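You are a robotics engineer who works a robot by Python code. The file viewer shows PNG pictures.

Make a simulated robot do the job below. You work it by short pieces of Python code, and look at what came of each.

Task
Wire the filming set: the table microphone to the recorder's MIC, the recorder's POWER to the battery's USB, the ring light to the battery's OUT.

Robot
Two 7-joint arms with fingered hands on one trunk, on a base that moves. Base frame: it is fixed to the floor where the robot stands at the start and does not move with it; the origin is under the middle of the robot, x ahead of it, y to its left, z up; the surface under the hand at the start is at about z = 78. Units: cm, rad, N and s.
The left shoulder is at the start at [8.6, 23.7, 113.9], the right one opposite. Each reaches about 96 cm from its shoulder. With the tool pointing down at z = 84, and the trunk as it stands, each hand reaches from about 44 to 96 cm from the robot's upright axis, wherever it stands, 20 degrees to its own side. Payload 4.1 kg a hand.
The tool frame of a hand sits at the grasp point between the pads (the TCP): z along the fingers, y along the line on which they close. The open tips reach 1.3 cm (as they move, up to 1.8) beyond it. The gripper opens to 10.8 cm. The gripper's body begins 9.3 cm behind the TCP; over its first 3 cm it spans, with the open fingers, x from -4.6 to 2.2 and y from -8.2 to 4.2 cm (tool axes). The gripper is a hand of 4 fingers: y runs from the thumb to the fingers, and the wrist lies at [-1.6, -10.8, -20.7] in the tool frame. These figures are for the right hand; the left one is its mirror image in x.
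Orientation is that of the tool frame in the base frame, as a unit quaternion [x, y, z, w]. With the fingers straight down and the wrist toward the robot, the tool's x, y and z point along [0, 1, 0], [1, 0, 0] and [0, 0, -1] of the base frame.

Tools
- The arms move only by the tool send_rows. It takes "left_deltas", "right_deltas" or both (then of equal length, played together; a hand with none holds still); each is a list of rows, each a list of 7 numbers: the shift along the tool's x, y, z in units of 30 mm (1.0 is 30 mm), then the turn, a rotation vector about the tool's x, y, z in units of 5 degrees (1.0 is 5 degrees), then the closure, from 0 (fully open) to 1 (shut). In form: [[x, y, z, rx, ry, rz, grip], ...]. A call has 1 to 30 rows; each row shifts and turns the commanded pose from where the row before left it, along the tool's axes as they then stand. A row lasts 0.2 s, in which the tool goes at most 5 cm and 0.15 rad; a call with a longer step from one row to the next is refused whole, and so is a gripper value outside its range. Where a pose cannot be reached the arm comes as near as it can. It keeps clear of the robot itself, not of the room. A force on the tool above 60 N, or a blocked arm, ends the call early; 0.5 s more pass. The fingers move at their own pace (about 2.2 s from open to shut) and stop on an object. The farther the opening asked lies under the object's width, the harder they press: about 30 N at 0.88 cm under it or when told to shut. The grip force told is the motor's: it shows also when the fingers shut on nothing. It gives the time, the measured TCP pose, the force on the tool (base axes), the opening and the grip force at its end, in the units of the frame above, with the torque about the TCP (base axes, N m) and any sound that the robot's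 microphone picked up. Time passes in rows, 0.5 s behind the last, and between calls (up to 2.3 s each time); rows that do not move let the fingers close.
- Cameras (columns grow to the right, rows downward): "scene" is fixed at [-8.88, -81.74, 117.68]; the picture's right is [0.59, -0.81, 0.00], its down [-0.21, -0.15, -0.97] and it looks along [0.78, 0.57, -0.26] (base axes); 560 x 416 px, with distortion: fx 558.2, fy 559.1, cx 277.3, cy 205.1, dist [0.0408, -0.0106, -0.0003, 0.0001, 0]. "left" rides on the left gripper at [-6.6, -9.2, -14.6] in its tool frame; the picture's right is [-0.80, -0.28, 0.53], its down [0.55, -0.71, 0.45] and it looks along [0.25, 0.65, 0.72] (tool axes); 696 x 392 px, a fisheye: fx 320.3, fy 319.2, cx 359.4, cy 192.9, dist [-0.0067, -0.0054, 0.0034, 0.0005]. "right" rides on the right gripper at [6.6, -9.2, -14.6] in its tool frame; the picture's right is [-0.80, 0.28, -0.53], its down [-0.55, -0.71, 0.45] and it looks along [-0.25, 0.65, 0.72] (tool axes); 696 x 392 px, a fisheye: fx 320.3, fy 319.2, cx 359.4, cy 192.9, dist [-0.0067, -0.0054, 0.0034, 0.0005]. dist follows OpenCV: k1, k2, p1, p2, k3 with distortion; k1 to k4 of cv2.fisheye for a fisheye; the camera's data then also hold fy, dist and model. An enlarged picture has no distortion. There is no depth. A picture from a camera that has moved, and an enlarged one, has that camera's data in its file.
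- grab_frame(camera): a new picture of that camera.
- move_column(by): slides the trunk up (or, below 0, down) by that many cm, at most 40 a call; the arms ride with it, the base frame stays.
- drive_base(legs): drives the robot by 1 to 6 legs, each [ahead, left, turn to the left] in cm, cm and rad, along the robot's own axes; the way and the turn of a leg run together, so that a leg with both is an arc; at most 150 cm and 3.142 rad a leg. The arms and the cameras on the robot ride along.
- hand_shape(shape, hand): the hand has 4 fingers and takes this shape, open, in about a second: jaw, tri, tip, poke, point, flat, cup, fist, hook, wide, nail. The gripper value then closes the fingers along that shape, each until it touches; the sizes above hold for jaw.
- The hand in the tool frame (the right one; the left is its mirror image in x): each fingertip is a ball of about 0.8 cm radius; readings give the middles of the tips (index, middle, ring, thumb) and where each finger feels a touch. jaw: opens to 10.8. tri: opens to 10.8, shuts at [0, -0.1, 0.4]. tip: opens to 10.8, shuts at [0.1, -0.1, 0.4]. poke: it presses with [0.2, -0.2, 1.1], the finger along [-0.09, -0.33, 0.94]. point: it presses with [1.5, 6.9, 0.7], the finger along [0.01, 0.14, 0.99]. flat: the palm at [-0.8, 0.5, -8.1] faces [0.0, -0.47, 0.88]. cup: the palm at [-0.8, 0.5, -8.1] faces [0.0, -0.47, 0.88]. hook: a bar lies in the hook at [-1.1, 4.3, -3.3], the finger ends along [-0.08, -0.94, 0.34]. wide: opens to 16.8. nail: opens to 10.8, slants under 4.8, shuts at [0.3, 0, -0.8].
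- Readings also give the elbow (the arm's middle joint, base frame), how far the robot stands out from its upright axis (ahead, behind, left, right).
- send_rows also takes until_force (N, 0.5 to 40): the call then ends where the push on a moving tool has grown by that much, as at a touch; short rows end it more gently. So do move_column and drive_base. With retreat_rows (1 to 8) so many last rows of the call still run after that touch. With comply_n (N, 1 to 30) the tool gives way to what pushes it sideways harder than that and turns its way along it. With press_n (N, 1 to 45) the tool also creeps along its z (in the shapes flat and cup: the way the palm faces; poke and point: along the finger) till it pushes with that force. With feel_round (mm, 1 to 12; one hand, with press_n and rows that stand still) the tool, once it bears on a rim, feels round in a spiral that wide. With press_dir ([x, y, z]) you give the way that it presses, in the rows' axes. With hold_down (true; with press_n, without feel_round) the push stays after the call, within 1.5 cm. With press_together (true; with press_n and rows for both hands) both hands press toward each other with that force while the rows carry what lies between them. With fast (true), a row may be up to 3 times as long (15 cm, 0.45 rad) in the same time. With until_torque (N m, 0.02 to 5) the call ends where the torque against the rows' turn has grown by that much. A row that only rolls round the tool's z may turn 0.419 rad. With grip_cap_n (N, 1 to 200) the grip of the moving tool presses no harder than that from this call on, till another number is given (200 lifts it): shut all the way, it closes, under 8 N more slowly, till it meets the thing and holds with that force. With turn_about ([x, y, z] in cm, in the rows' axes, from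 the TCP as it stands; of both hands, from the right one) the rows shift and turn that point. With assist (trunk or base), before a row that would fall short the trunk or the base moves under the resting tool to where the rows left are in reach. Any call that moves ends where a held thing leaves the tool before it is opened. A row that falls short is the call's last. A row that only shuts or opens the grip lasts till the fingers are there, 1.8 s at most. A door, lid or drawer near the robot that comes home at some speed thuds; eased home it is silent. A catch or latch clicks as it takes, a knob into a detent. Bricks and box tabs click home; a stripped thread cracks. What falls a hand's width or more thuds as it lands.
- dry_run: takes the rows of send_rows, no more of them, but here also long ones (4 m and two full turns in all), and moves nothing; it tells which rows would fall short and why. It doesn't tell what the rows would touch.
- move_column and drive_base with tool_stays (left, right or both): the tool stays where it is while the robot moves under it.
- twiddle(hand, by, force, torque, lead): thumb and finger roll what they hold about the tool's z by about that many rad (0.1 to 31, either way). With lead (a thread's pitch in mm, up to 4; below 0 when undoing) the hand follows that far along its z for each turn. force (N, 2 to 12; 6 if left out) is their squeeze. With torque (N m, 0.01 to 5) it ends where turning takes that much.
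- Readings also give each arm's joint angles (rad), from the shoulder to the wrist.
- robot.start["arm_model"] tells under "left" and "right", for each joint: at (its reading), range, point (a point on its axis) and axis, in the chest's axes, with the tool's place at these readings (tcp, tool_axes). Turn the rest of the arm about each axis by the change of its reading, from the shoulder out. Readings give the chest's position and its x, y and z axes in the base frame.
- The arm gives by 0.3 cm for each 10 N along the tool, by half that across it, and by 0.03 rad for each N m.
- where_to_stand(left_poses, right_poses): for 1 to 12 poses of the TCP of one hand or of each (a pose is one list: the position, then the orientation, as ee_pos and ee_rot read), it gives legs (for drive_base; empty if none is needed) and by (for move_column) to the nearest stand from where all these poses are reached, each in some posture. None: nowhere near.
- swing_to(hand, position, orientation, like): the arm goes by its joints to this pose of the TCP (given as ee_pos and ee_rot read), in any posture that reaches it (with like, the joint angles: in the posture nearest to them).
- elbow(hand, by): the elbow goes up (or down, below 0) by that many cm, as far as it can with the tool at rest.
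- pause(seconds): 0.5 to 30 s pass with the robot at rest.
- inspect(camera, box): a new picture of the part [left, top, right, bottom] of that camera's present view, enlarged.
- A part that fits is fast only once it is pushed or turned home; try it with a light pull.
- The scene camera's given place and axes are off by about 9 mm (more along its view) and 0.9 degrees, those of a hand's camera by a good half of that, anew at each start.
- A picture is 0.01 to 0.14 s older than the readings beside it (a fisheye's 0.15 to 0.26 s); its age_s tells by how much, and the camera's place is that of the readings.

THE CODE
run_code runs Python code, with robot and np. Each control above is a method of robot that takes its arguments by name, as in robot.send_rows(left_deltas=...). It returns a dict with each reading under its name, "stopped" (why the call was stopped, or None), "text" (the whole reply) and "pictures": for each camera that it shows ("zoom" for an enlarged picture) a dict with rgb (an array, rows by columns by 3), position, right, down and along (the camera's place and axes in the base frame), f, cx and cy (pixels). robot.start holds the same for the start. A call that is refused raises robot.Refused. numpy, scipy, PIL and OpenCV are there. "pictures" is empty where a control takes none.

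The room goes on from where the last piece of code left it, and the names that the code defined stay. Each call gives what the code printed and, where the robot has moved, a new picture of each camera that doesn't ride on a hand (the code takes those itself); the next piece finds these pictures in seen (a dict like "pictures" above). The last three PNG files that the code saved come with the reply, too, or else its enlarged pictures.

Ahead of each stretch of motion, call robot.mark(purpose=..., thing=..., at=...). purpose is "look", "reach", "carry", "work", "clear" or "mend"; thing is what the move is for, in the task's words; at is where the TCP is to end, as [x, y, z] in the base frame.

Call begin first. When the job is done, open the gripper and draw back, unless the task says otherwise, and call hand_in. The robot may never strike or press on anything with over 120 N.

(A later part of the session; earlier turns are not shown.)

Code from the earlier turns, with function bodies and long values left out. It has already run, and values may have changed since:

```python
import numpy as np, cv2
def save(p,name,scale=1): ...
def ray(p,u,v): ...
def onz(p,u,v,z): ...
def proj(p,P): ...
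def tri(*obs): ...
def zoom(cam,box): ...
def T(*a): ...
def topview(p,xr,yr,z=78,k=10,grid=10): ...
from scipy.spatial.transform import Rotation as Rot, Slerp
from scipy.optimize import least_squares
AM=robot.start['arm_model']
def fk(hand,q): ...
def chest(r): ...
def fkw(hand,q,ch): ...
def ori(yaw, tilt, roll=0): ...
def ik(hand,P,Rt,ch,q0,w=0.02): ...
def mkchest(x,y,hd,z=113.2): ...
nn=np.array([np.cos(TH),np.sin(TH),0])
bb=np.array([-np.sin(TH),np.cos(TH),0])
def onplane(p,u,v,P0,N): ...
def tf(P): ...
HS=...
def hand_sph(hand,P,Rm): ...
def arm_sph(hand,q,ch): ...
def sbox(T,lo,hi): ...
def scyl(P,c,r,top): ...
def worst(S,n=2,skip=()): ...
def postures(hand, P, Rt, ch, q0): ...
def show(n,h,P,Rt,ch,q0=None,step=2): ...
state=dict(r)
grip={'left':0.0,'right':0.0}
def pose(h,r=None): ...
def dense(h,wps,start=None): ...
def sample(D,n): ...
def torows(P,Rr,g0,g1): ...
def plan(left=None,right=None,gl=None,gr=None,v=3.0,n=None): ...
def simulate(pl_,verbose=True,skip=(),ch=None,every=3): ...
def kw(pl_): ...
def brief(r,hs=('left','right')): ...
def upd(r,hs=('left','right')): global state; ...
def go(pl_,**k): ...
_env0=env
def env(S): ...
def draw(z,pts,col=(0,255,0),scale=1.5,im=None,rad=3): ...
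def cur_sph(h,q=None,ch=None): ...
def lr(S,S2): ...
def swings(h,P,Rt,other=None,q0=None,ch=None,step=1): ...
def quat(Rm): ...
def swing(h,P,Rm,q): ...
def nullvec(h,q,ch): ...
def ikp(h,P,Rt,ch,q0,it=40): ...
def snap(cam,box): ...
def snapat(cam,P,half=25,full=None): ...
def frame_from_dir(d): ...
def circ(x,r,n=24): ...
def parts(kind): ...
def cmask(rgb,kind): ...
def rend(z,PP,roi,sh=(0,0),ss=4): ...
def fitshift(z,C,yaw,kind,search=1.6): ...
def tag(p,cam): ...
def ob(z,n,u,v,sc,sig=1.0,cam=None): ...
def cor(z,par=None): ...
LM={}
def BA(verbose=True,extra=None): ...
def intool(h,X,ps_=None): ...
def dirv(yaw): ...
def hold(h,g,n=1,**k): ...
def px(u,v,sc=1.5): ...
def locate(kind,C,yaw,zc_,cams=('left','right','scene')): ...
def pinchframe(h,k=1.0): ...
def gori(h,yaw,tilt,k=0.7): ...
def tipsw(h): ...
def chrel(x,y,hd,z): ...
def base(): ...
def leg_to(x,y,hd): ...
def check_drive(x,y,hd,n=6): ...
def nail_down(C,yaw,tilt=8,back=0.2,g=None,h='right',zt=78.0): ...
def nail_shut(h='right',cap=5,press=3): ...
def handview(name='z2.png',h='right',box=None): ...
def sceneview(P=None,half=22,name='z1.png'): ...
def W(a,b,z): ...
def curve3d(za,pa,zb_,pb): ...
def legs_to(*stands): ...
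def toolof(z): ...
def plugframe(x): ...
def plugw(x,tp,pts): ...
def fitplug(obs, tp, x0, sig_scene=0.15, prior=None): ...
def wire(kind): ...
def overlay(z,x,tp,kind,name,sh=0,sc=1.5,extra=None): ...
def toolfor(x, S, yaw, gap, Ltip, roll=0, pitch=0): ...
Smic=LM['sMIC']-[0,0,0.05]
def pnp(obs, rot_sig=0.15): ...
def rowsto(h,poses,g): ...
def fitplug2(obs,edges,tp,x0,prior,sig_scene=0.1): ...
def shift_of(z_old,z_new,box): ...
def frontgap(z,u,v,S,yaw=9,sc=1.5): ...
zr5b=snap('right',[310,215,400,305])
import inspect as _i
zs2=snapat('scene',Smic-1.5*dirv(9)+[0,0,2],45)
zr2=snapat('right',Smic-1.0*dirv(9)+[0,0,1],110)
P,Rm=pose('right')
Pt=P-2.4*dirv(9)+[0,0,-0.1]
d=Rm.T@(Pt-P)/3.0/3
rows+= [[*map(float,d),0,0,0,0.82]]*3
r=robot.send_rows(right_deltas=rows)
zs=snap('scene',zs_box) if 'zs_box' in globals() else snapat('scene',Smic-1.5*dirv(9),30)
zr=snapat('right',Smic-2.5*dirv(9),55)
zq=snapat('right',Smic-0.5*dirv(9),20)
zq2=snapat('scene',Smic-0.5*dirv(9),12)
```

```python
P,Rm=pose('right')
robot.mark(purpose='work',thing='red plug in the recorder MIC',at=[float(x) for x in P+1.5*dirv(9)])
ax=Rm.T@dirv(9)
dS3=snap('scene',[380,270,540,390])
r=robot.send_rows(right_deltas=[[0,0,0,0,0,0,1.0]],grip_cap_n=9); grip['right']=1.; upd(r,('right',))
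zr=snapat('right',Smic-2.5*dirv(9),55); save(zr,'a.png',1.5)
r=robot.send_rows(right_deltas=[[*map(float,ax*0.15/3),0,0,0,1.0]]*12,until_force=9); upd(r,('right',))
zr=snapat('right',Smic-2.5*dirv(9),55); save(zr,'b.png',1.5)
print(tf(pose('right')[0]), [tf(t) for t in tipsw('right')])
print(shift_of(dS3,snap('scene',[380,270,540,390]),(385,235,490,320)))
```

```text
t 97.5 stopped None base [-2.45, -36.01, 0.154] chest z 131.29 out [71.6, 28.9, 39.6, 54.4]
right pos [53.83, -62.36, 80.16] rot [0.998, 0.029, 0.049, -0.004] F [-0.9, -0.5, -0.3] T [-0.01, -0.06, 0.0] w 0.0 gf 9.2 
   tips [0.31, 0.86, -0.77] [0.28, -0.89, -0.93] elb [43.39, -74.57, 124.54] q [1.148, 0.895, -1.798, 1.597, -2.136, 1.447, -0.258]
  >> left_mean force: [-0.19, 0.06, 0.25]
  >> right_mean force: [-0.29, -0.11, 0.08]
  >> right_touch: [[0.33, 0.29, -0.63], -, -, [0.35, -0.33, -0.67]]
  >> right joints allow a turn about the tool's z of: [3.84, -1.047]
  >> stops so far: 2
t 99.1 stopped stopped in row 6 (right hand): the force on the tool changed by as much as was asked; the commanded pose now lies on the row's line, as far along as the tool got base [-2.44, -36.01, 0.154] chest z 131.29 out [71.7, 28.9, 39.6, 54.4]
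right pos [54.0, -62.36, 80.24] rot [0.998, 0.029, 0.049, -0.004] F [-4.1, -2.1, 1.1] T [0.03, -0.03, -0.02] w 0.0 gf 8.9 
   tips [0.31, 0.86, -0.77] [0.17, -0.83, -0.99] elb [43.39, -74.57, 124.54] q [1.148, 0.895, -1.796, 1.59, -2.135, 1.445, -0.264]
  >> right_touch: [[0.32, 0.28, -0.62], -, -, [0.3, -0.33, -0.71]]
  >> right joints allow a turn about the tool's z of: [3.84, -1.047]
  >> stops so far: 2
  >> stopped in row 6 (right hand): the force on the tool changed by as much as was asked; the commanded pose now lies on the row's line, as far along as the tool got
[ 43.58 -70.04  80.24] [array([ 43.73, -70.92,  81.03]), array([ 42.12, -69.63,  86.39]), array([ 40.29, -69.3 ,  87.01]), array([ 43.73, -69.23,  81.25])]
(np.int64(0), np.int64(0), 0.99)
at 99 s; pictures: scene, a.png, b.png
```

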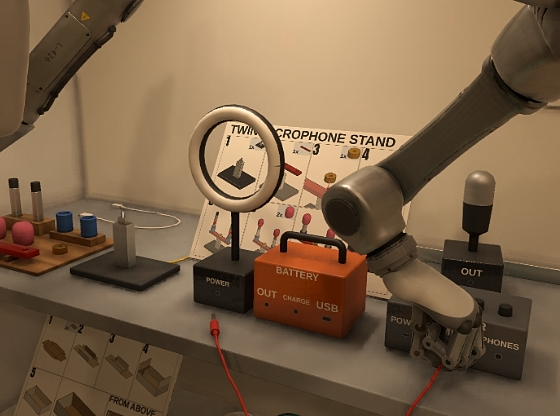

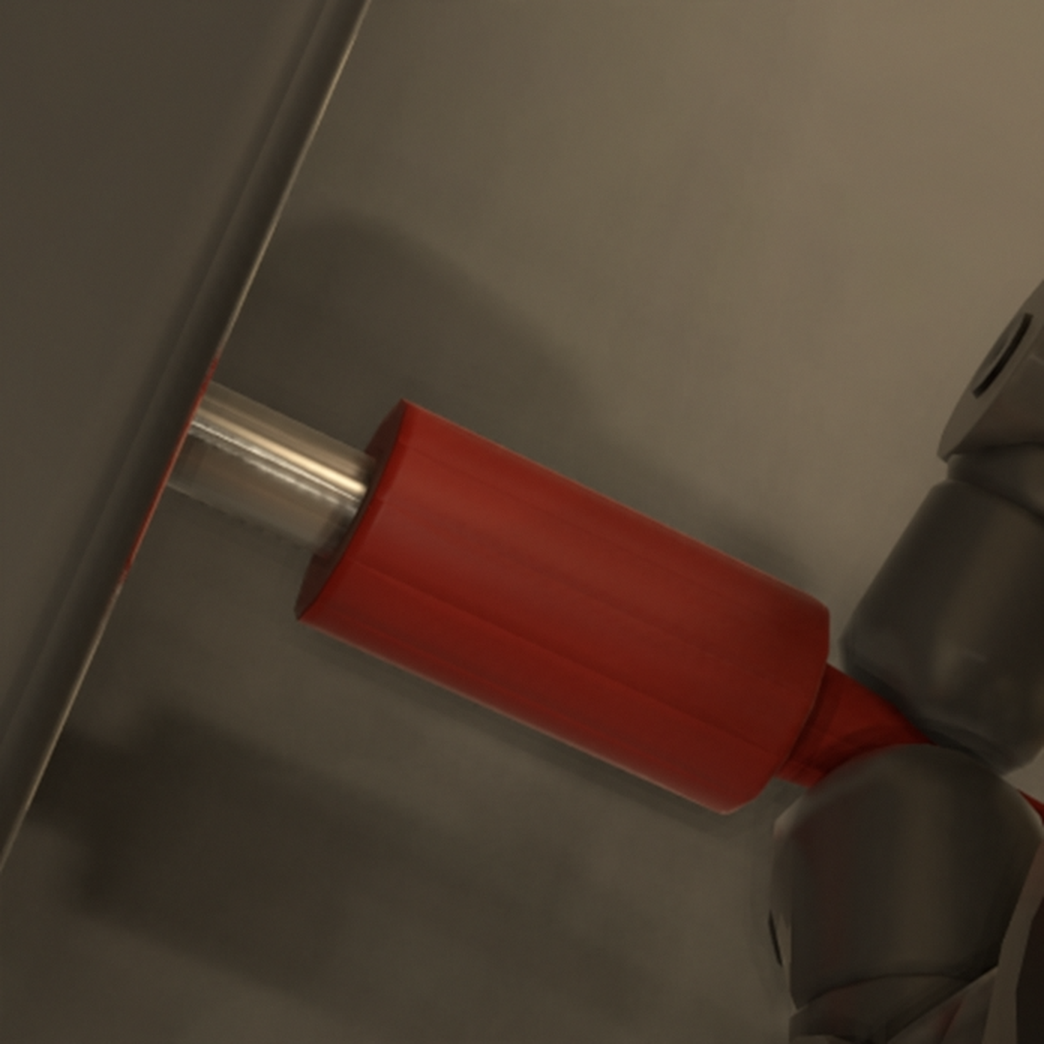

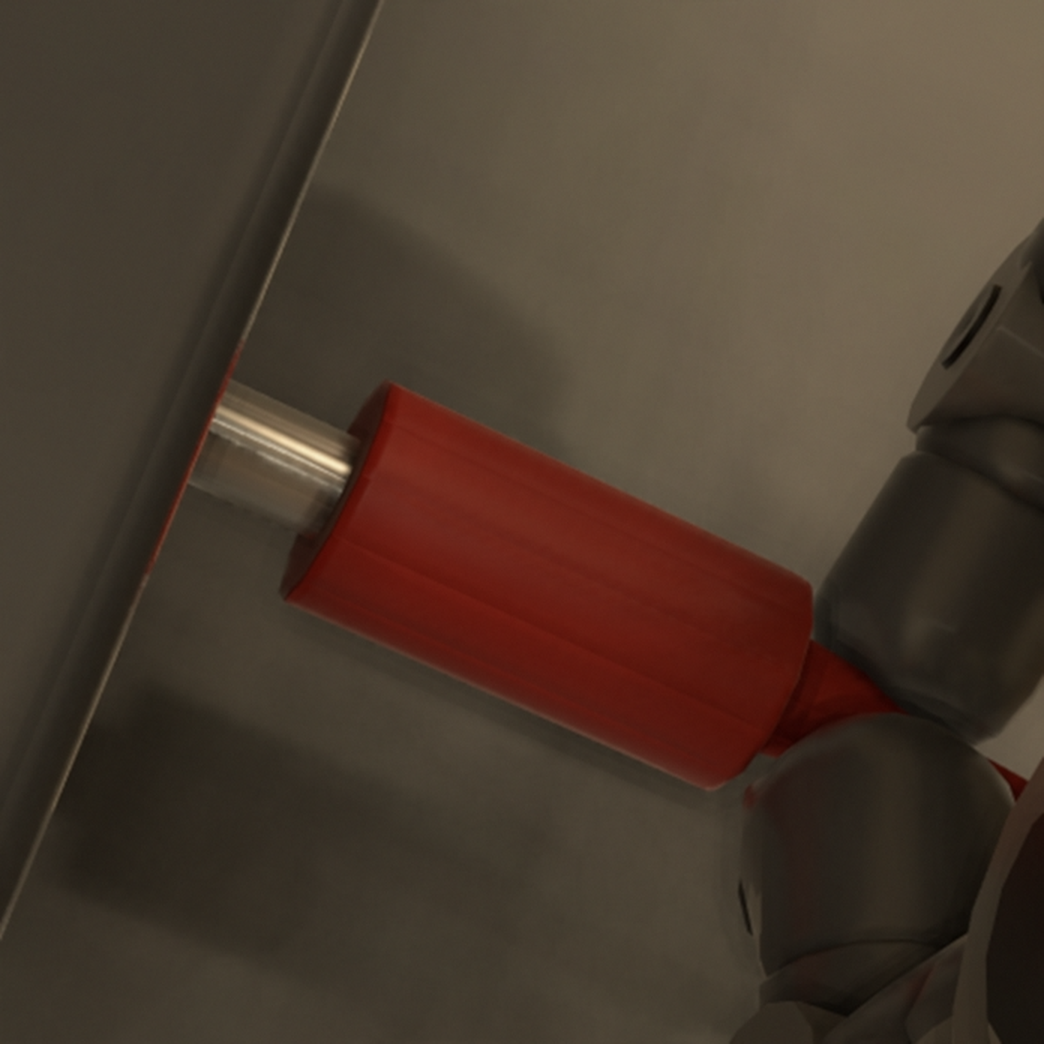

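```python
P,Rm=pose('right'); ax=Rm.T@dirv(9)
r=robot.send_rows(right_deltas=[[0,0,0,0,0,0,1.0]]*7,press_n=18,press_dir=[float(x) for x in ax],grip_cap_n=12); upd(r,('right',))
zr=snapat('right',Smic-2.5*dirv(9),55); save(zr,'b.png',1.5)
print(tf(pose('right')[0]), [tf(t) for t in tipsw('right')])
print(shift_of(dS3,snap('scene',[380,270,540,390]),(385,235,490,320)))
```

```text
t 101.0 stopped None base [-2.45, -36.01, 0.154] chest z 131.2 out [71.6, 28.9, 39.6, 54.0]
right pos [54.91, -62.25, 80.23] rot [0.998, 0.028, 0.048, -0.002] F [-7.9, -1.9, 1.8] T [0.0, -0.06, -0.07] w 0.0 gf 12.3 
   tips [0.64, 0.71, -0.72] [0.17, -0.83, -0.99] elb [43.65, -74.54, 124.61] q [1.152, 0.883, -1.791, 1.553, -2.122, 1.44, -0.288]
  >> left_mean force: [0.04, -0.12, 0.04]
  >> right_mean force: [-9.8, -3.01, 1.07]
  >> right_touch: [[0.71, 0.36, -0.55], -, -, [0.25, -0.34, -0.71]]
  >> right joints allow a turn about the tool's z of: [3.84, -1.047]
  >> stops so far: 2
[ 44.5  -70.07  80.23] [array([ 44.99, -70.84,  81.01]), array([ 43.11, -69.73,  86.39]), array([ 41.22, -69.3 ,  87.  ]), array([ 44.65, -69.26,  81.23])]
(np.int64(-1), np.int64(-7), 0.93)
at 101 s; pictures: scene, b.png
```

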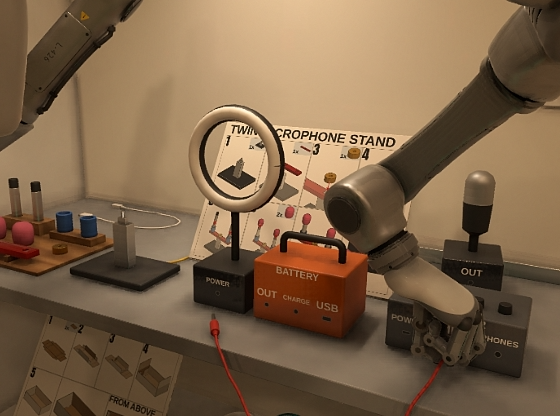

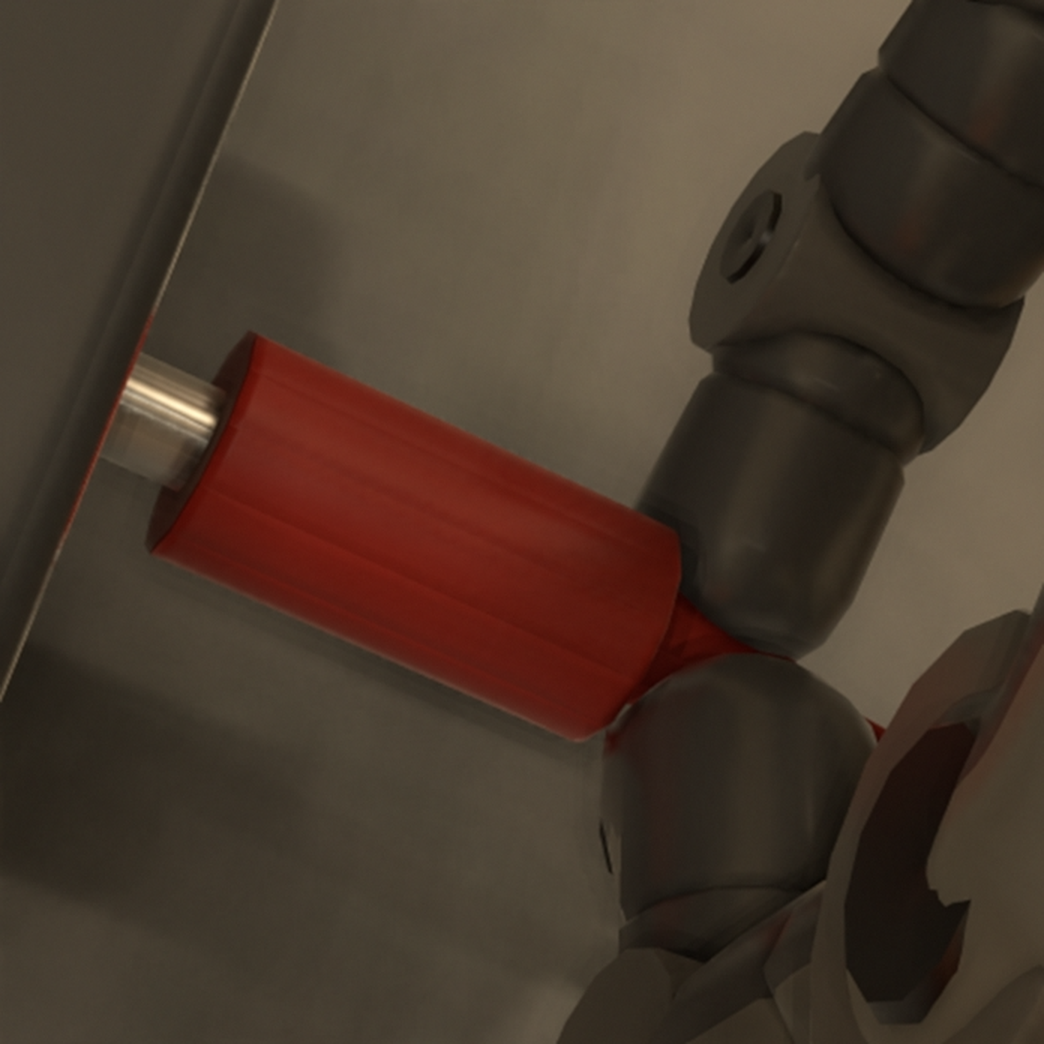

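```python
r=robot.pause(seconds=1.0); upd(r,('right',))
F=np.array(r['right_mean force']); print('F a,b,z',F@nn[:3] if len(nn)==3 else None, tf(F))
zr=snapat('right',Smic-2.5*dirv(9),55); save(zr,'b.png',1.5)
z_=snap('scene',[380,270,540,390]); save(z_,'a.png',1.5); save(dS3,'c.png',1.5)
```

```text
t 102.0 stopped None base [-2.45, -36.01, 0.154] chest z 131.2 out [71.6, 28.9, 39.6, 54.0]
right pos [54.93, -62.24, 80.23] rot [0.998, 0.028, 0.048, -0.002] F [-7.1, -1.7, 1.4] T [0.01, -0.05, -0.04] w 0.0 gf 12.4 
   tips [0.64, 0.71, -0.72] [0.17, -0.83, -0.99] elb [43.65, -74.54, 124.61] q [1.152, 0.883, -1.791, 1.553, -2.122, 1.44, -0.288]
  >> left_mean force: [-0.08, 0.23, -0.05]
  >> right_mean force: [-7.1, -1.96, 1.34]
  >> right_touch: [[0.64, 0.32, -0.67], -, -, [0.25, -0.28, -0.63]]
  >> stops so far: 2
F a,b,z -7.31919876970433 [-7.32 -0.83  1.34]
at 102 s; pictures: scene, b.png, a.png, c.png
```

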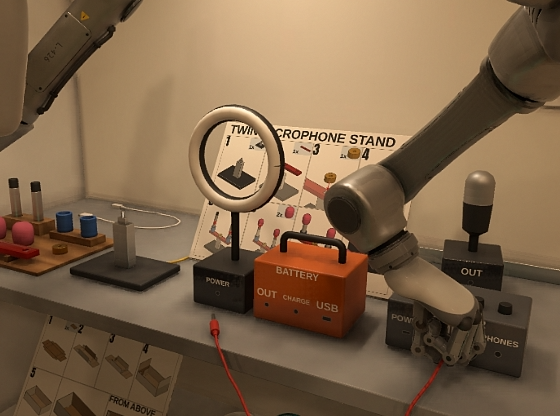

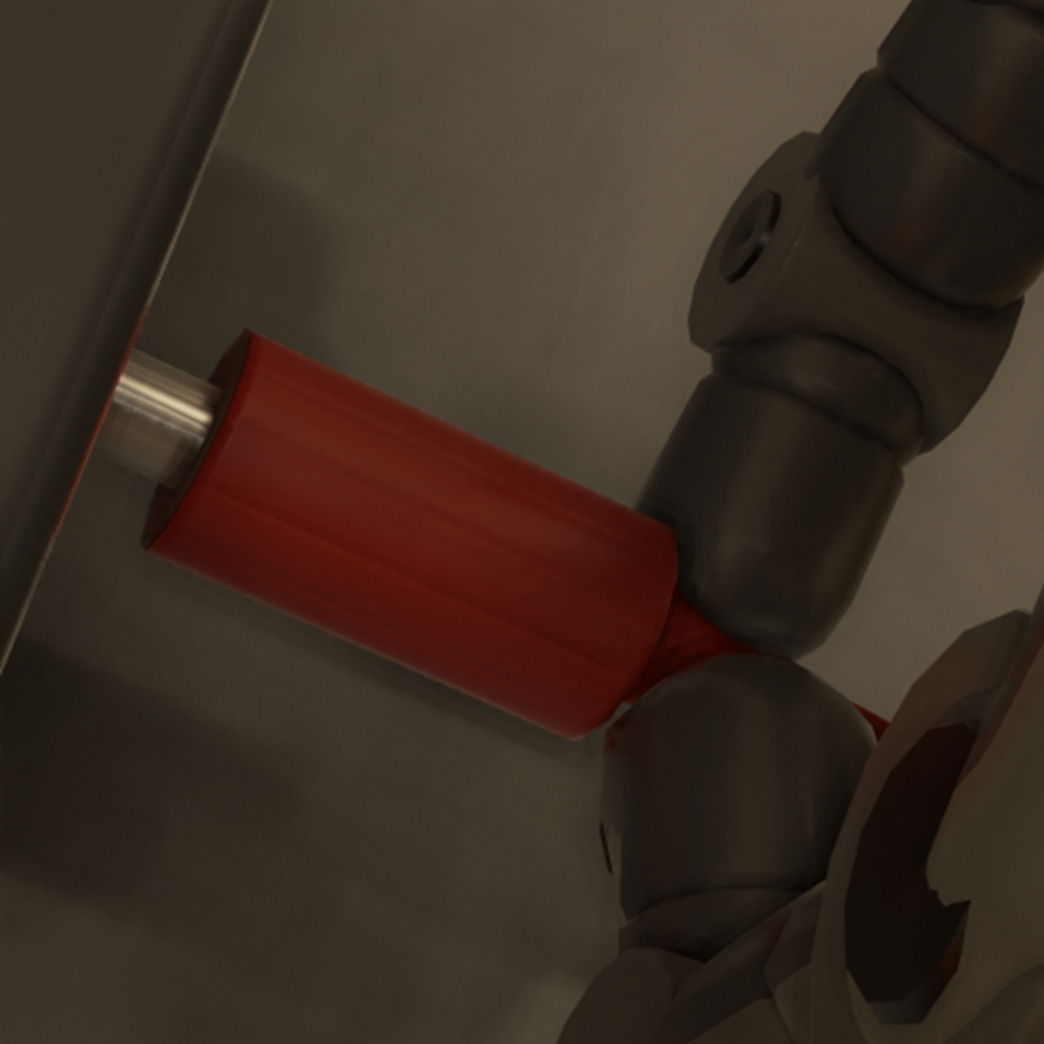

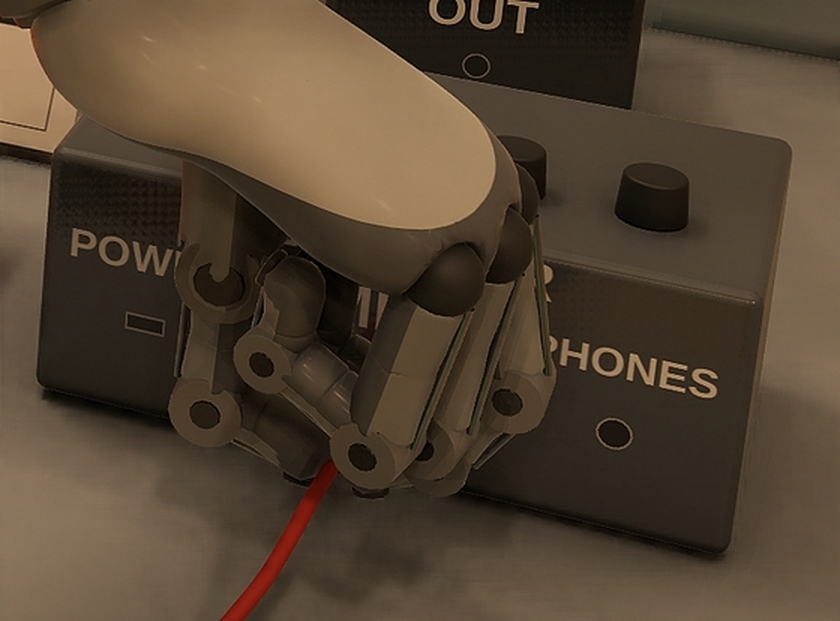

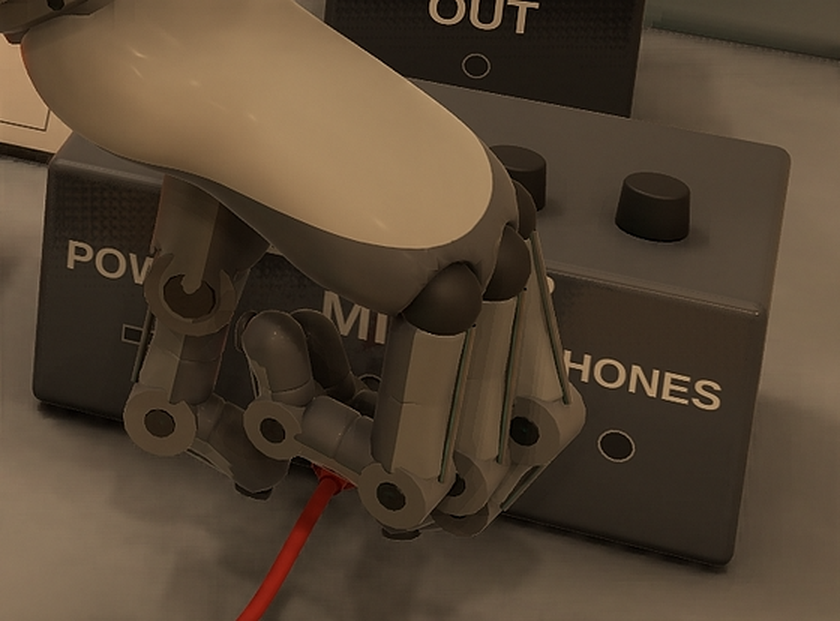

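```python
def pinlen(z,p0,p1,S=None):
    S=Smic if S is None else S
    return round(frontgap(z,*p1,S)[0]-frontgap(z,*p0,S)[0],2)
zr7=zr; print(pinlen(zr7,(114,404),(198,443)), frontgap(zr7,114,404,Smic))
P,Rm=pose('right'); ax=Rm.T@dirv(9)
r=robot.send_rows(right_deltas=[[*map(float,-ax*0.12/3),0,0,0,1.0]]*2+[[0,0,0,0,0,0,1.]]*3); upd(r,('right',))
print(tf(np.array(r['right_mean force'])))
zr=snapat('right',Smic-2.5*dirv(9),55); save(zr,'b.png',1.5)
```

```text
0.53 (-0.27, -0.16)
t 103.1 stopped None base [-2.44, -36.01, 0.154] chest z 131.31 out [71.6, 28.9, 39.6, 54.1]
right pos [54.87, -62.29, 80.25] rot [0.998, 0.029, 0.05, -0.004] F [-0.5, -1.5, 1.2] T [-0.03, 0.02, -0.01] w 0.0 gf 12.0 
   tips [0.64, 0.71, -0.72] [0.17, -0.83, -0.99] elb [43.68, -74.5, 124.6] q [1.152, 0.887, -1.791, 1.562, -2.128, 1.44, -0.283]
  >> left_mean force: [-0.55, -0.08, -0.05]
  >> right_mean force: [-0.79, -0.98, 0.76]
  >> right_touch: [[0.69, 0.32, -0.62], -, -, [0.35, -0.31, -0.76]]
  >> right joints allow a turn about the tool's z of: [3.84, -1.047]
  >> stops so far: 2
[-0.93 -0.84  0.76]
at 103 s; pictures: scene, b.png
```

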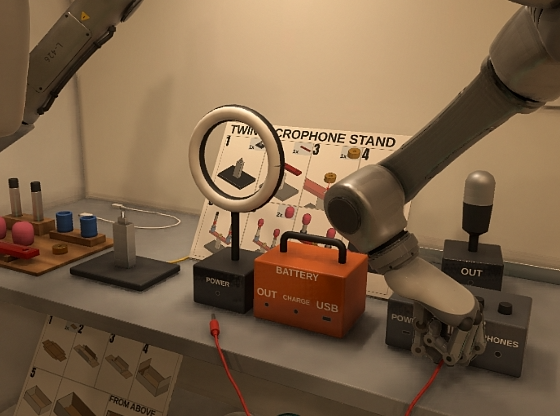

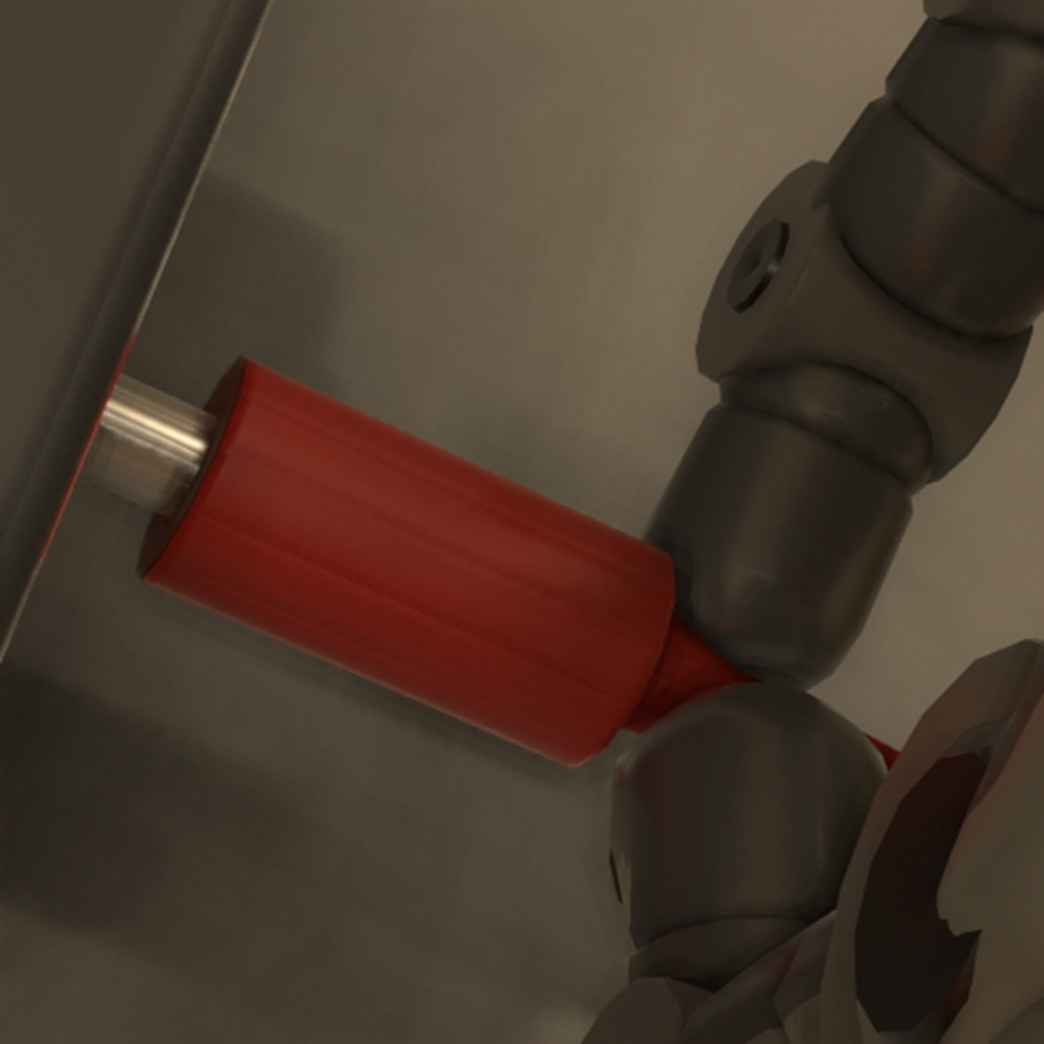

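```python
P,Rm=pose('right'); ax=Rm.T@dirv(9)
dS3=snap('scene',[380,270,540,390])
sh=Rm.T@(-0.07*np.r_[bb[:2],0]+[0,0,0.1])/3
r=robot.send_rows(right_deltas=[[*map(float,sh),0,0,0,1.0]]+[[0,0,0,0,0,0,1.0]]*9,press_n=10,press_dir=[float(x) for x in ax],comply_n=1,grip_cap_n=8); upd(r,('right',))
print(tf(np.array(r['right_mean force'])))
zr=snapat('right',Smic-1.5*dirv(9),55); save(zr,'b.png',1.5)
print(tf(pose('right')[0]), [tf(t) for t in tipsw('right')])
print(shift_of(dS3,snap('scene',[380,270,540,390]),(385,235,490,320)))
```

```text
t 105.3 stopped None base [-2.45, -36.01, 0.154] chest z 131.3 out [71.6, 28.9, 39.6, 53.9]
right pos [55.34, -62.43, 80.22] rot [0.998, 0.03, 0.049, -0.004] F [-6.8, -0.7, 1.4] T [0.02, -0.03, 0.0] w 0.0 gf 7.5 
   tips [0.4, 0.8, -0.62] [0.15, -0.84, -0.9] elb [43.67, -74.19, 124.43] q [1.154, 0.881, -1.789, 1.543, -2.121, 1.436, -0.3]
  >> left_mean force: [-0.11, 0.01, 0.0]
  >> right_mean force: [-7.54, -0.42, 0.81]
  >> right_touch: [[0.41, 0.31, -0.69], -, -, [0.29, -0.35, -0.73]]
  >> right joints allow a turn about the tool's z of: [3.84, -1.047]
  >> stops so far: 2
[-7.51  0.76  0.81]
[ 44.89 -70.32  80.22] [array([ 45.15, -71.15,  80.87]), array([ 43.49, -70.  ,  86.38]), array([ 41.6 , -69.58,  86.99]), array([ 45.03, -69.49,  81.13])]
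(np.int64(1), np.int64(-3), 0.93)
at 105 s; pictures: scene, b.png
```

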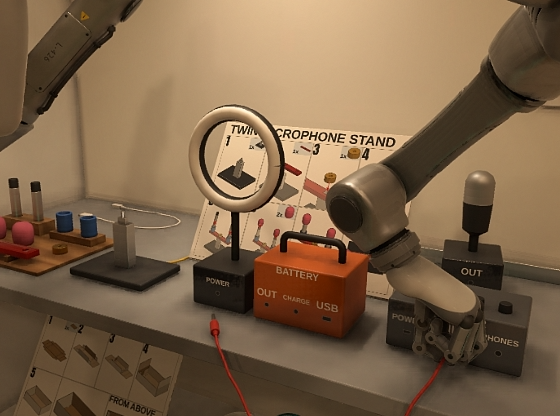

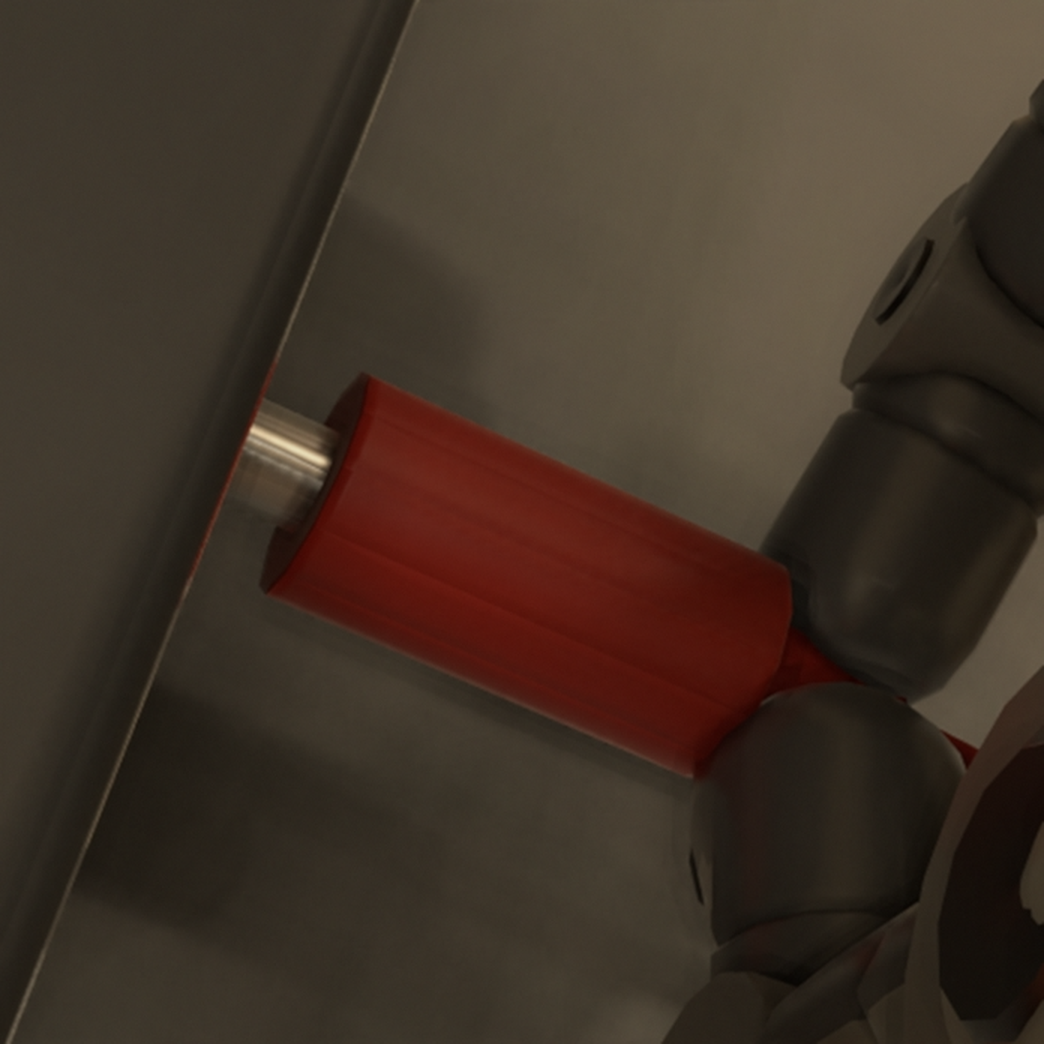

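```python
print(AM['left']['range'],AM['right']['range']); print(AM['left']['point'],AM['left']['tcp']); print({k:tf(v) for k,v in LM.items()})
```

```text
[[-1.15192, 2.96706], [-0.40143, 2.56563], [-2.56563, 2.56563], [0.03491, 2.51327], [-2.86234, 2.86234], [-2.00713, 2.00713], [-3.00197, 3.00197]] [[-1.15192, 2.96706], [-0.40143, 2.56563], [-2.56563, 2.56563], [0.03491, 2.51327], [-2.86234, 2.86234], [-2.00713, 2.00713], [-3.00197, 3.00197]]
[[6.53, 16.59, 0.05], [8.15, 23.74, 0.76], [16.36, 29.18, -5.15], [37.72, 40.35, -17.28], [43.17, 33.83, -10.25], [52.0, 23.41, 8.71], [55.34, 23.41, 4.34]] [62.97, 21.79, -11.91]
{'Ar': array([76.9 , 21.59, 78.58]), 'Cr': array([87.88, 21.6 , 78.56]), 'board': array([65.82,  2.99, 78.6 ]), 'cardBL': array([ 64.93, -15.91,  78.38]), 'cardTL': array([ 79.74, -15.95, 104.47]), 'redF': array([80.04, 10.2 , 78.67]), 'redN': array([69.14, 10.36, 78.67]), 'y1': array([85.59, -1.15, 78.67]), 'y2': array([ 85.64, -12.65,  78.67]), 'cup1': array([61.39,  7.41, 84.26]), 'cup2': array([61.41, 14.41, 84.14]), 'batBR': array([ 58.8 , -55.17,  87.63]), 'batFR': array([ 48.26, -55.18,  87.5 ]), 'dBL': array([ 54.74, -63.39,  85.32]), 'dFL': array([ 51.76, -63.41,  85.34]), 'k1': array([ 52.34, -72.88,  86.41]), 'k2': array([ 52.32, -76.38,  86.43]), 'micFL': array([ 72.69, -64.69,  84.56]), 'micFR': array([ 74.09, -74.11,  84.6 ]), 'micT': array([ 73.41, -71.11,  83.3 ]), 'micout': array([ 73.13, -69.42,  80.82]), 'recFL': array([ 48.92, -61.59,  85.17]), 'dFR': array([ 51.7 , -69.44,  85.38]), 'sMIC': array([ 48.62, -70.43,  80.83]), 'sPH': array([ 48.65, -76.43,  80.85]), 'sPOW': array([ 48.61, -64.41,  80.83])}
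at 105 s; pictures: none, as the robot has not moved
```

```python
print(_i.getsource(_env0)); 
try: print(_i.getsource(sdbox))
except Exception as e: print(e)
z=snap('scene',[150,90,560,400]); save(z,'a.png',2)
z=snap('scene',[400,150,540,320]); save(z,'b.png',1.5)
```

```text
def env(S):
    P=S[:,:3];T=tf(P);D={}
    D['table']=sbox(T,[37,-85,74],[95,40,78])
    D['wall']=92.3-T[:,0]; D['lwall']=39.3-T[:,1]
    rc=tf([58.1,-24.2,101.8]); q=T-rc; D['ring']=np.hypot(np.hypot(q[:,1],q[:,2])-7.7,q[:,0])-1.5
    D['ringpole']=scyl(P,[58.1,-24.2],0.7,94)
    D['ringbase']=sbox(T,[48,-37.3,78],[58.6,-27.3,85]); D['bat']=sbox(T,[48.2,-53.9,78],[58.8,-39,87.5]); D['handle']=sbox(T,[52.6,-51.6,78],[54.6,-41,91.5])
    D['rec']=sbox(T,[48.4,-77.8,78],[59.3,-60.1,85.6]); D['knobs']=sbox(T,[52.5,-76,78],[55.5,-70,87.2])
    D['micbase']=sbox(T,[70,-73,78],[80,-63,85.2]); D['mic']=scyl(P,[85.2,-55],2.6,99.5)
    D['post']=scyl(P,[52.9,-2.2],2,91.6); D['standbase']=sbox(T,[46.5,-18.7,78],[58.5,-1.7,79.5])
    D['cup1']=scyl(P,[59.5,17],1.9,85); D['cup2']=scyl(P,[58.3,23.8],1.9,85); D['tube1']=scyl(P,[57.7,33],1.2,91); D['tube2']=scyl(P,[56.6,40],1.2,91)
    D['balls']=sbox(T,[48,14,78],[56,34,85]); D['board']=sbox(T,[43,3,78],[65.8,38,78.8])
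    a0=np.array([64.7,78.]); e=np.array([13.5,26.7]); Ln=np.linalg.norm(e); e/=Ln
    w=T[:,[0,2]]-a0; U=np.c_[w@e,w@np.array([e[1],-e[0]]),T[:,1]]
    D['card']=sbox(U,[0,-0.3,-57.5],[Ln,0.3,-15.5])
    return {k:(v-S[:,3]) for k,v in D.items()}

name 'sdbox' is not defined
at 105 s; pictures: a.png, b.png
```

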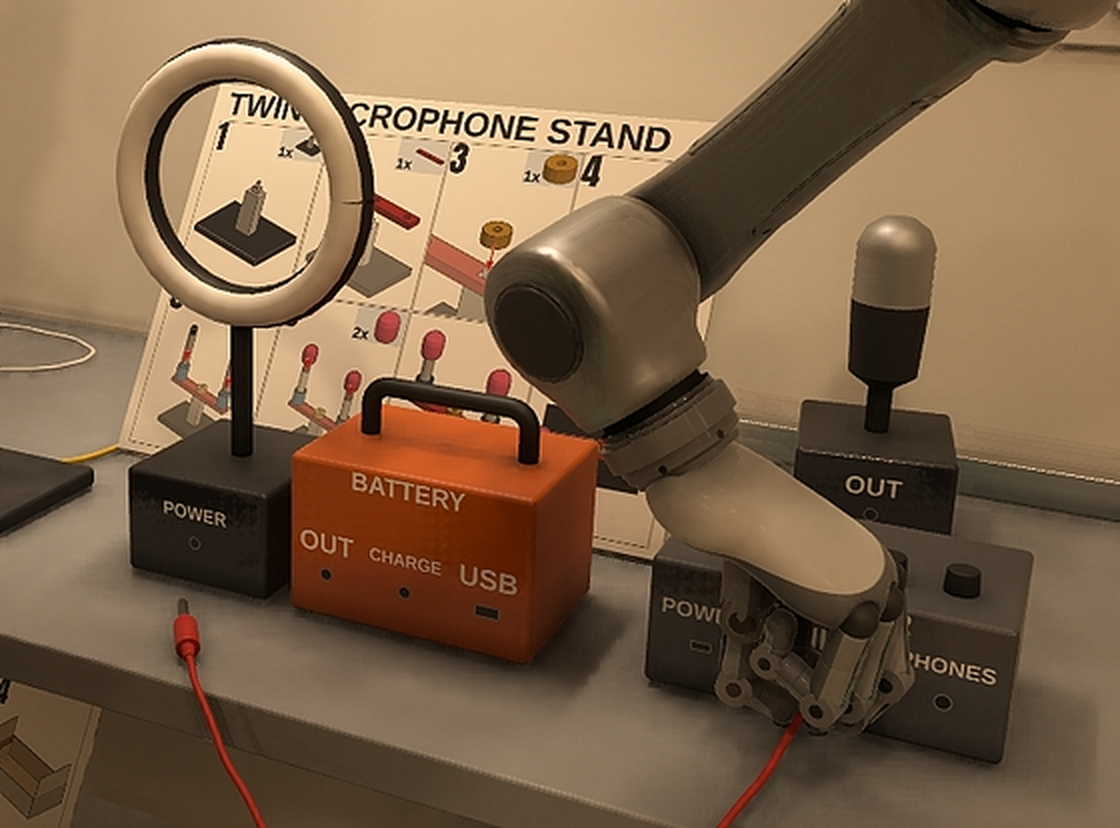

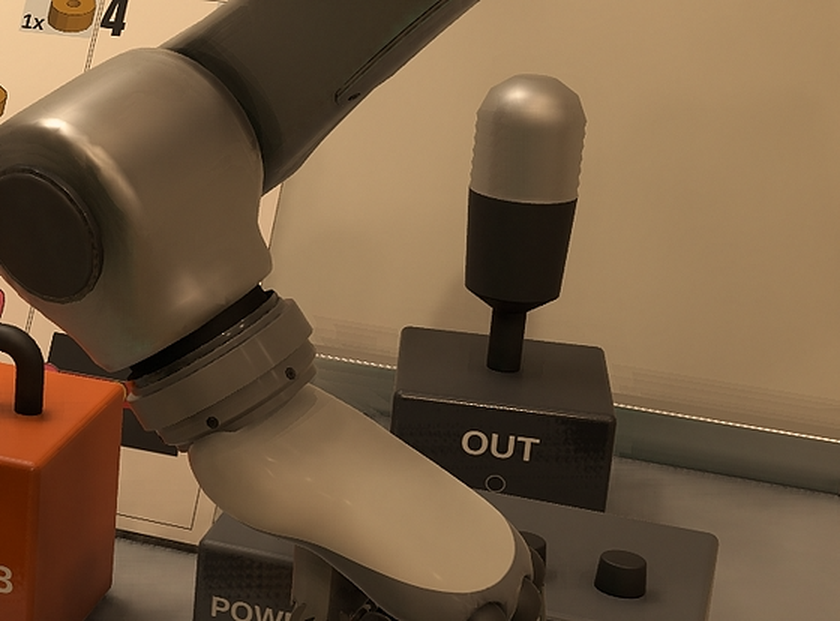

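```python
REC_DA=1.1
def env(S):
    P=S[:,:3];T=tf(P);D={}
    D['table']=sbox(T,[38,-95,74],[95,42,78])
    D['wall']=92.3-T[:,0]; D['lwall']=41.5-T[:,1]
    q=T-np.array([54,-33.3,101.8]); D['ring']=np.hypot(np.hypot(q[:,1],q[:,2])-7.7,q[:,0])-1.5
    D['ringpole']=scyl(P,W(54,-33.3,0)[:2],0.7,94)
    D['ringbase']=sbox(T,[48,-38.5,78],[58.6,-28.3,85]); D['bat']=sbox(T,[48.1,-55.3,78],[58.9,-40,87.6]); D['handle']=sbox(T,[52.6,-52.8,78],[54.6,-42,91.5])
    D['rec']=sbox(T,[48.5+REC_DA,-79.6,78],[59.6+REC_DA,-61.3,85.4]); D['knobs']=sbox(T,[51.3+REC_DA,-77.4,78],[53.4+REC_DA,-71.9,86.5])
    T2=(T-[73.39,-69.4,0])@Rot.from_euler('z',8.5,degrees=True).as_matrix(); D['micbase']=sbox(T2,[-.2,-4.9,78],[9.8,4.9,84.7]); D['mic']=scyl(P,W(78.2,-68.7,0)[:2],2.6,99.5)
    D['post']=scyl(P,[52.9,-2.2],2,91.6); D['standbase']=sbox(T,[46.5,-18.7,78],[58.5,-1.7,79.5])
    D['cup1']=scyl(P,[59.5,17],1.9,85); D['cup2']=scyl(P,[58.3,23.8],1.9,85); D['tube1']=scyl(P,[57.7,33],1.2,91); D['tube2']=scyl(P,[56.6,40],1.2,91)
    D['balls']=sbox(T,[48,14,78],[56,34,85]); D['board']=sbox(T,[43,3,78],[65.8,38,78.8])
    a0=np.array([64.7,78.]); e=np.array([14.8,26.4]); Ln=np.linalg.norm(e); e/=Ln
    w=T[:,[0,2]]-a0; U=np.c_[w@e,w@np.array([e[1],-e[0]]),T[:,1]]
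    D['card']=sbox(U,[0,-0.3,-57.9],[Ln,0.3,-15.5])
    return {k:(v-S[:,3]) for k,v in D.items()}
import time
RGa=np.array(AM['left']['range'])
def stand_ch(x): X=W(x[0],x[1],0); return chrel(X[0],X[1],x[2],x[3])
def two_hand(PRr,RRr,lo,hi,x0,ql0,qr0,maxlean=35,wst=(0.05,0.03,0.05,0.05),clear=3.5,skipR=(),skipL=(),tipL=np.array([0,0,1.1]),fixstand=False):
    def parts(y):
        ch=stand_ch(y[:4]); ql,qr=y[4:11],y[11:18]
        pr,Rr,_,_=fkw('right',qr,ch); pl_,Rl,_,_=fkw('left',ql,ch)
        SR=np.r_[hand_sph('right',pr,Rr),arm_sph('right',qr,ch)]; SL=np.r_[hand_sph('left',pl_,Rl),arm_sph('left',ql,ch)]
        return ch,ql,qr,pr,Rr,pl_,Rl,SR,SL
    def res(y):
        ch,ql,qr,pr,Rr,pl_,Rl,SR,SL=parts(y); t=tf(pl_+Rl@tipL)
        d=(np.linalg.norm(SR[:,None,:3]-SL[None,:,:3],axis=2)-SR[:,None,3]-SL[None,:,3])
        eL=np.min([v for k,v in env(SL[11:]).items()],axis=0); eR=np.min([v for k,v in env(SR[18:]).items()],axis=0)
        lean=np.degrees(np.arccos(-Rl[2,2]))
        lim=lambda q:np.maximum(0,0.35-np.minimum(q-RGa[:,0],RGa[:,1]-q))
        return np.r_[5*(pr-PRr),100*Rot.from_matrix(Rr@RRr.T).as_rotvec(),5*(t-np.clip(t,lo,hi)),0.5*max(0,lean-maxlean),
            np.maximum(0,clear-d.min(0)),np.maximum(0,clear-eL),np.maximum(0,clear-eR),10*lim(ql),10*lim(qr),10*max(0,0.6-ql[3]),10*max(0,0.6-qr[3]),
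            (y[:4]-x0)*np.array(wst),0.15*(ql-ql0),0.3*(qr-qr0)]
    def solve(y0):
        lb=np.r_[-15,-110,-25,105,RGa[:,0],RGa[:,0]]; ub=np.r_[7,0,40,143,RGa[:,1],RGa[:,1]]
        if fixstand: lb[:4]=np.array(x0)-1e-3; ub[:4]=np.array(x0)+1e-3
        r=least_squares(res,np.clip(y0,lb+1e-4,ub-1e-4),bounds=(lb,ub),x_scale=np.r_[10,10,10,10,np.full(14,.3)],max_nfev=60)
        ch,ql,qr,pr,Rr,pl_,Rl,SR,SL=parts(r.x)
        return dict(cost=r.cost,y=r.x,PL=pl_,RL=Rl,lr=lr(SR,SL),wl=worst(SL[11:],1),wr=worst(SR[18:],1),lean=np.degrees(np.arccos(-Rl[2,2])),eL=tf(SL[22,:3]),eR=tf(SR[22,:3]))
    return solve
def show(s):
    print(round(s['cost'],2),'stand',s['y'][:4].round(0),'L',tf(s['PL']).round(1),'lean',round(s['lean']),'ytool',tf(s['RL'][:,1]).round(1),'LR',s['lr'],s['wl'],s['wr'],'\n    ql',s['y'][4:11].round(2),'elb',s['eL'].round(0),'qr',s['y'][11:].round(2),'elb',s['eR'].round(0))
x0=np.array([-8,-35,9,131.3]); ql0=np.array(state['left_joint angles']); qr0=np.array(state['right_joint angles'])
P,Rm=pose('right'); pin_=P+Rm@[0.3,0,-0.7]
rng=np.random.default_rng(0); t0=time.time(); SOL={}
for tilt in (6,20,38):
    Rt=ori(9,tilt); sv=two_hand(pin_-Rt@[0.3,0,-0.7],Rt,[52,-70,85.3],[59,-63,85.3],x0,ql0,qr0)
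    out=[]
    for k in range(5):
        y0=np.r_[0,-50,9,135,np.array([1.0,0.6,-1.0,1.3,-0.5,0.5,0])+rng.normal(0,[.2,.3,.5,.2,1,.6,1.2]),qr0]
        out.append(sv(y0))
    out.sort(key=lambda s:s['cost']); SOL[tilt]=out; print('tilt',tilt,time.time()-t0)
    for s in out[:3]: show(s)
```

```text
tilt 6 25.191365718841553
0.49 stand [ -3. -60.  11. 134.] L [ 59.1 -62.4  86.2] lean 35 ytool [-0.2  0.8 -0.5] LR 3.5 [(4.2, 'ring', 13)] [(14.8, 'bat', 8)] 
    ql [ 1.12  0.22 -1.18  0.75 -1.85  1.51 -0.79] elb [ 40. -37. 118.] qr [ 1.16  0.36 -1.77  1.44 -2.06  1.65 -0.03] elb [ 42. -87. 120.]
0.53 stand [ -6. -63.  11. 136.] L [ 58.9 -63.   86.4] lean 4 ytool [-0.2 -1.  -0. ] LR 3.5 [(3.5, 'ring', 14)] [(15.1, 'bat', 8)] 
    ql [ 1.3   0.31 -2.16  0.78 -0.08  0.75  1.14] elb [ 38. -37. 126.] qr [ 1.1   0.27 -1.68  1.2  -2.14  1.65 -0.17] elb [ 37. -87. 119.]
31.47 stand [ -1. -50.   3. 126.] L [ 59.5 -62.5  86.3] lean 35 ytool [ 0.2 -0.9  0.3] LR 7.9 [(-2.5, 'ring', 14)] [(14.8, 'bat', 8)] 
    ql [ 0.84  0.32 -0.84  0.81 -1.13  1.11  2.1 ] elb [ 41. -25. 104.] qr [ 1.28  0.52 -1.77  1.7  -2.05  1.68 -0.07] elb [ 40. -87. 119.]
tilt 20 50.548434257507324
0.08 stand [ -8. -43.   7. 131.] L [ 58.3 -62.7  86.3] lean 20 ytool [ 1.  -0.1 -0.2] LR 3.5 [(3.5, 'ring', 15)] [(16.3, 'bat', 8)] 
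    ql [ 0.93  0.   -1.05  1.1   0.51 -1.1   1.23] elb [ 32. -28. 109.] qr [ 1.12  0.72 -1.75  1.67 -2.4   1.57 -0.03] elb [ 32. -85. 121.]
0.48 stand [ -6. -63.   8. 135.] L [ 58.6 -63.3  86.3] lean 22 ytool [-0.4 -0.9 -0.2] LR 3.5 [(3.5, 'ring', 14)] [(15.8, 'bat', 8)] 
    ql [ 1.19  0.49 -1.74  1.05 -0.95  0.56  1.39] elb [ 38. -31. 124.] qr [ 1.16  0.22 -1.8   1.32 -2.24  1.65  0.1 ] elb [ 37. -86. 120.]
16.53 stand [ -6. -49.   7. 128.] L [ 55.4 -62.5  86.2] lean 36 ytool [ 0.3 -0.8  0.5] LR 0.8 [(1.2, 'handle', 2)] [(16.3, 'bat', 8)] 
    ql [ 0.75  0.44 -1.33  1.44 -0.57 -0.24  1.26] elb [ 30. -16. 103.] qr [ 1.2   0.63 -1.77  1.73 -2.31  1.65  0.08] elb [ 36. -87. 119.]
tilt 38 76.36411142349243
0.25 stand [ -9. -50.   5. 131.] L [ 56.1 -63.8  86.2] lean 35 ytool [-0.5 -0.8 -0.3] LR 3.5 [(3.5, 'ring', 15)] [(16.7, 'bat', 8)] 
    ql [ 0.9   0.25 -0.91  1.06 -1.95  0.95  1.49] elb [ 33. -27. 109.] qr [ 1.23  0.43 -1.95  1.61 -2.48  1.64  0.4 ] elb [ 34. -82. 120.]
0.28 stand [ -8. -45.   6. 129.] L [ 52.8 -65.3  86.2] lean 33 ytool [ 1.  -0.2 -0.2] LR 3.5 [(3.5, 'handle', 1)] [(16.4, 'bat', 8)] 
    ql [ 0.93  0.23 -0.99  1.17 -2.32  0.87 -2.04] elb [ 34. -22. 109.] qr [ 1.34  0.49 -2.13  1.72 -2.42  1.54  0.54] elb [ 36. -78. 123.]
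1.94 stand [ -8. -44.   7. 131.] L [ 53.4 -62.6  86.2] lean 33 ytool [ 0.1 -0.9  0.4] LR 2.4 [(2.5, 'bat', 0)] [(16.7, 'bat', 8)] 
    ql [ 0.81  0.31 -1.36  1.39  0.02 -0.28  0.52] elb [ 29. -16. 106.] qr [ 1.25  0.57 -2.05  1.72 -2.51  1.57  0.47] elb [ 35. -80. 122.]
at 105 s; pictures: none, as the robot has not moved
```

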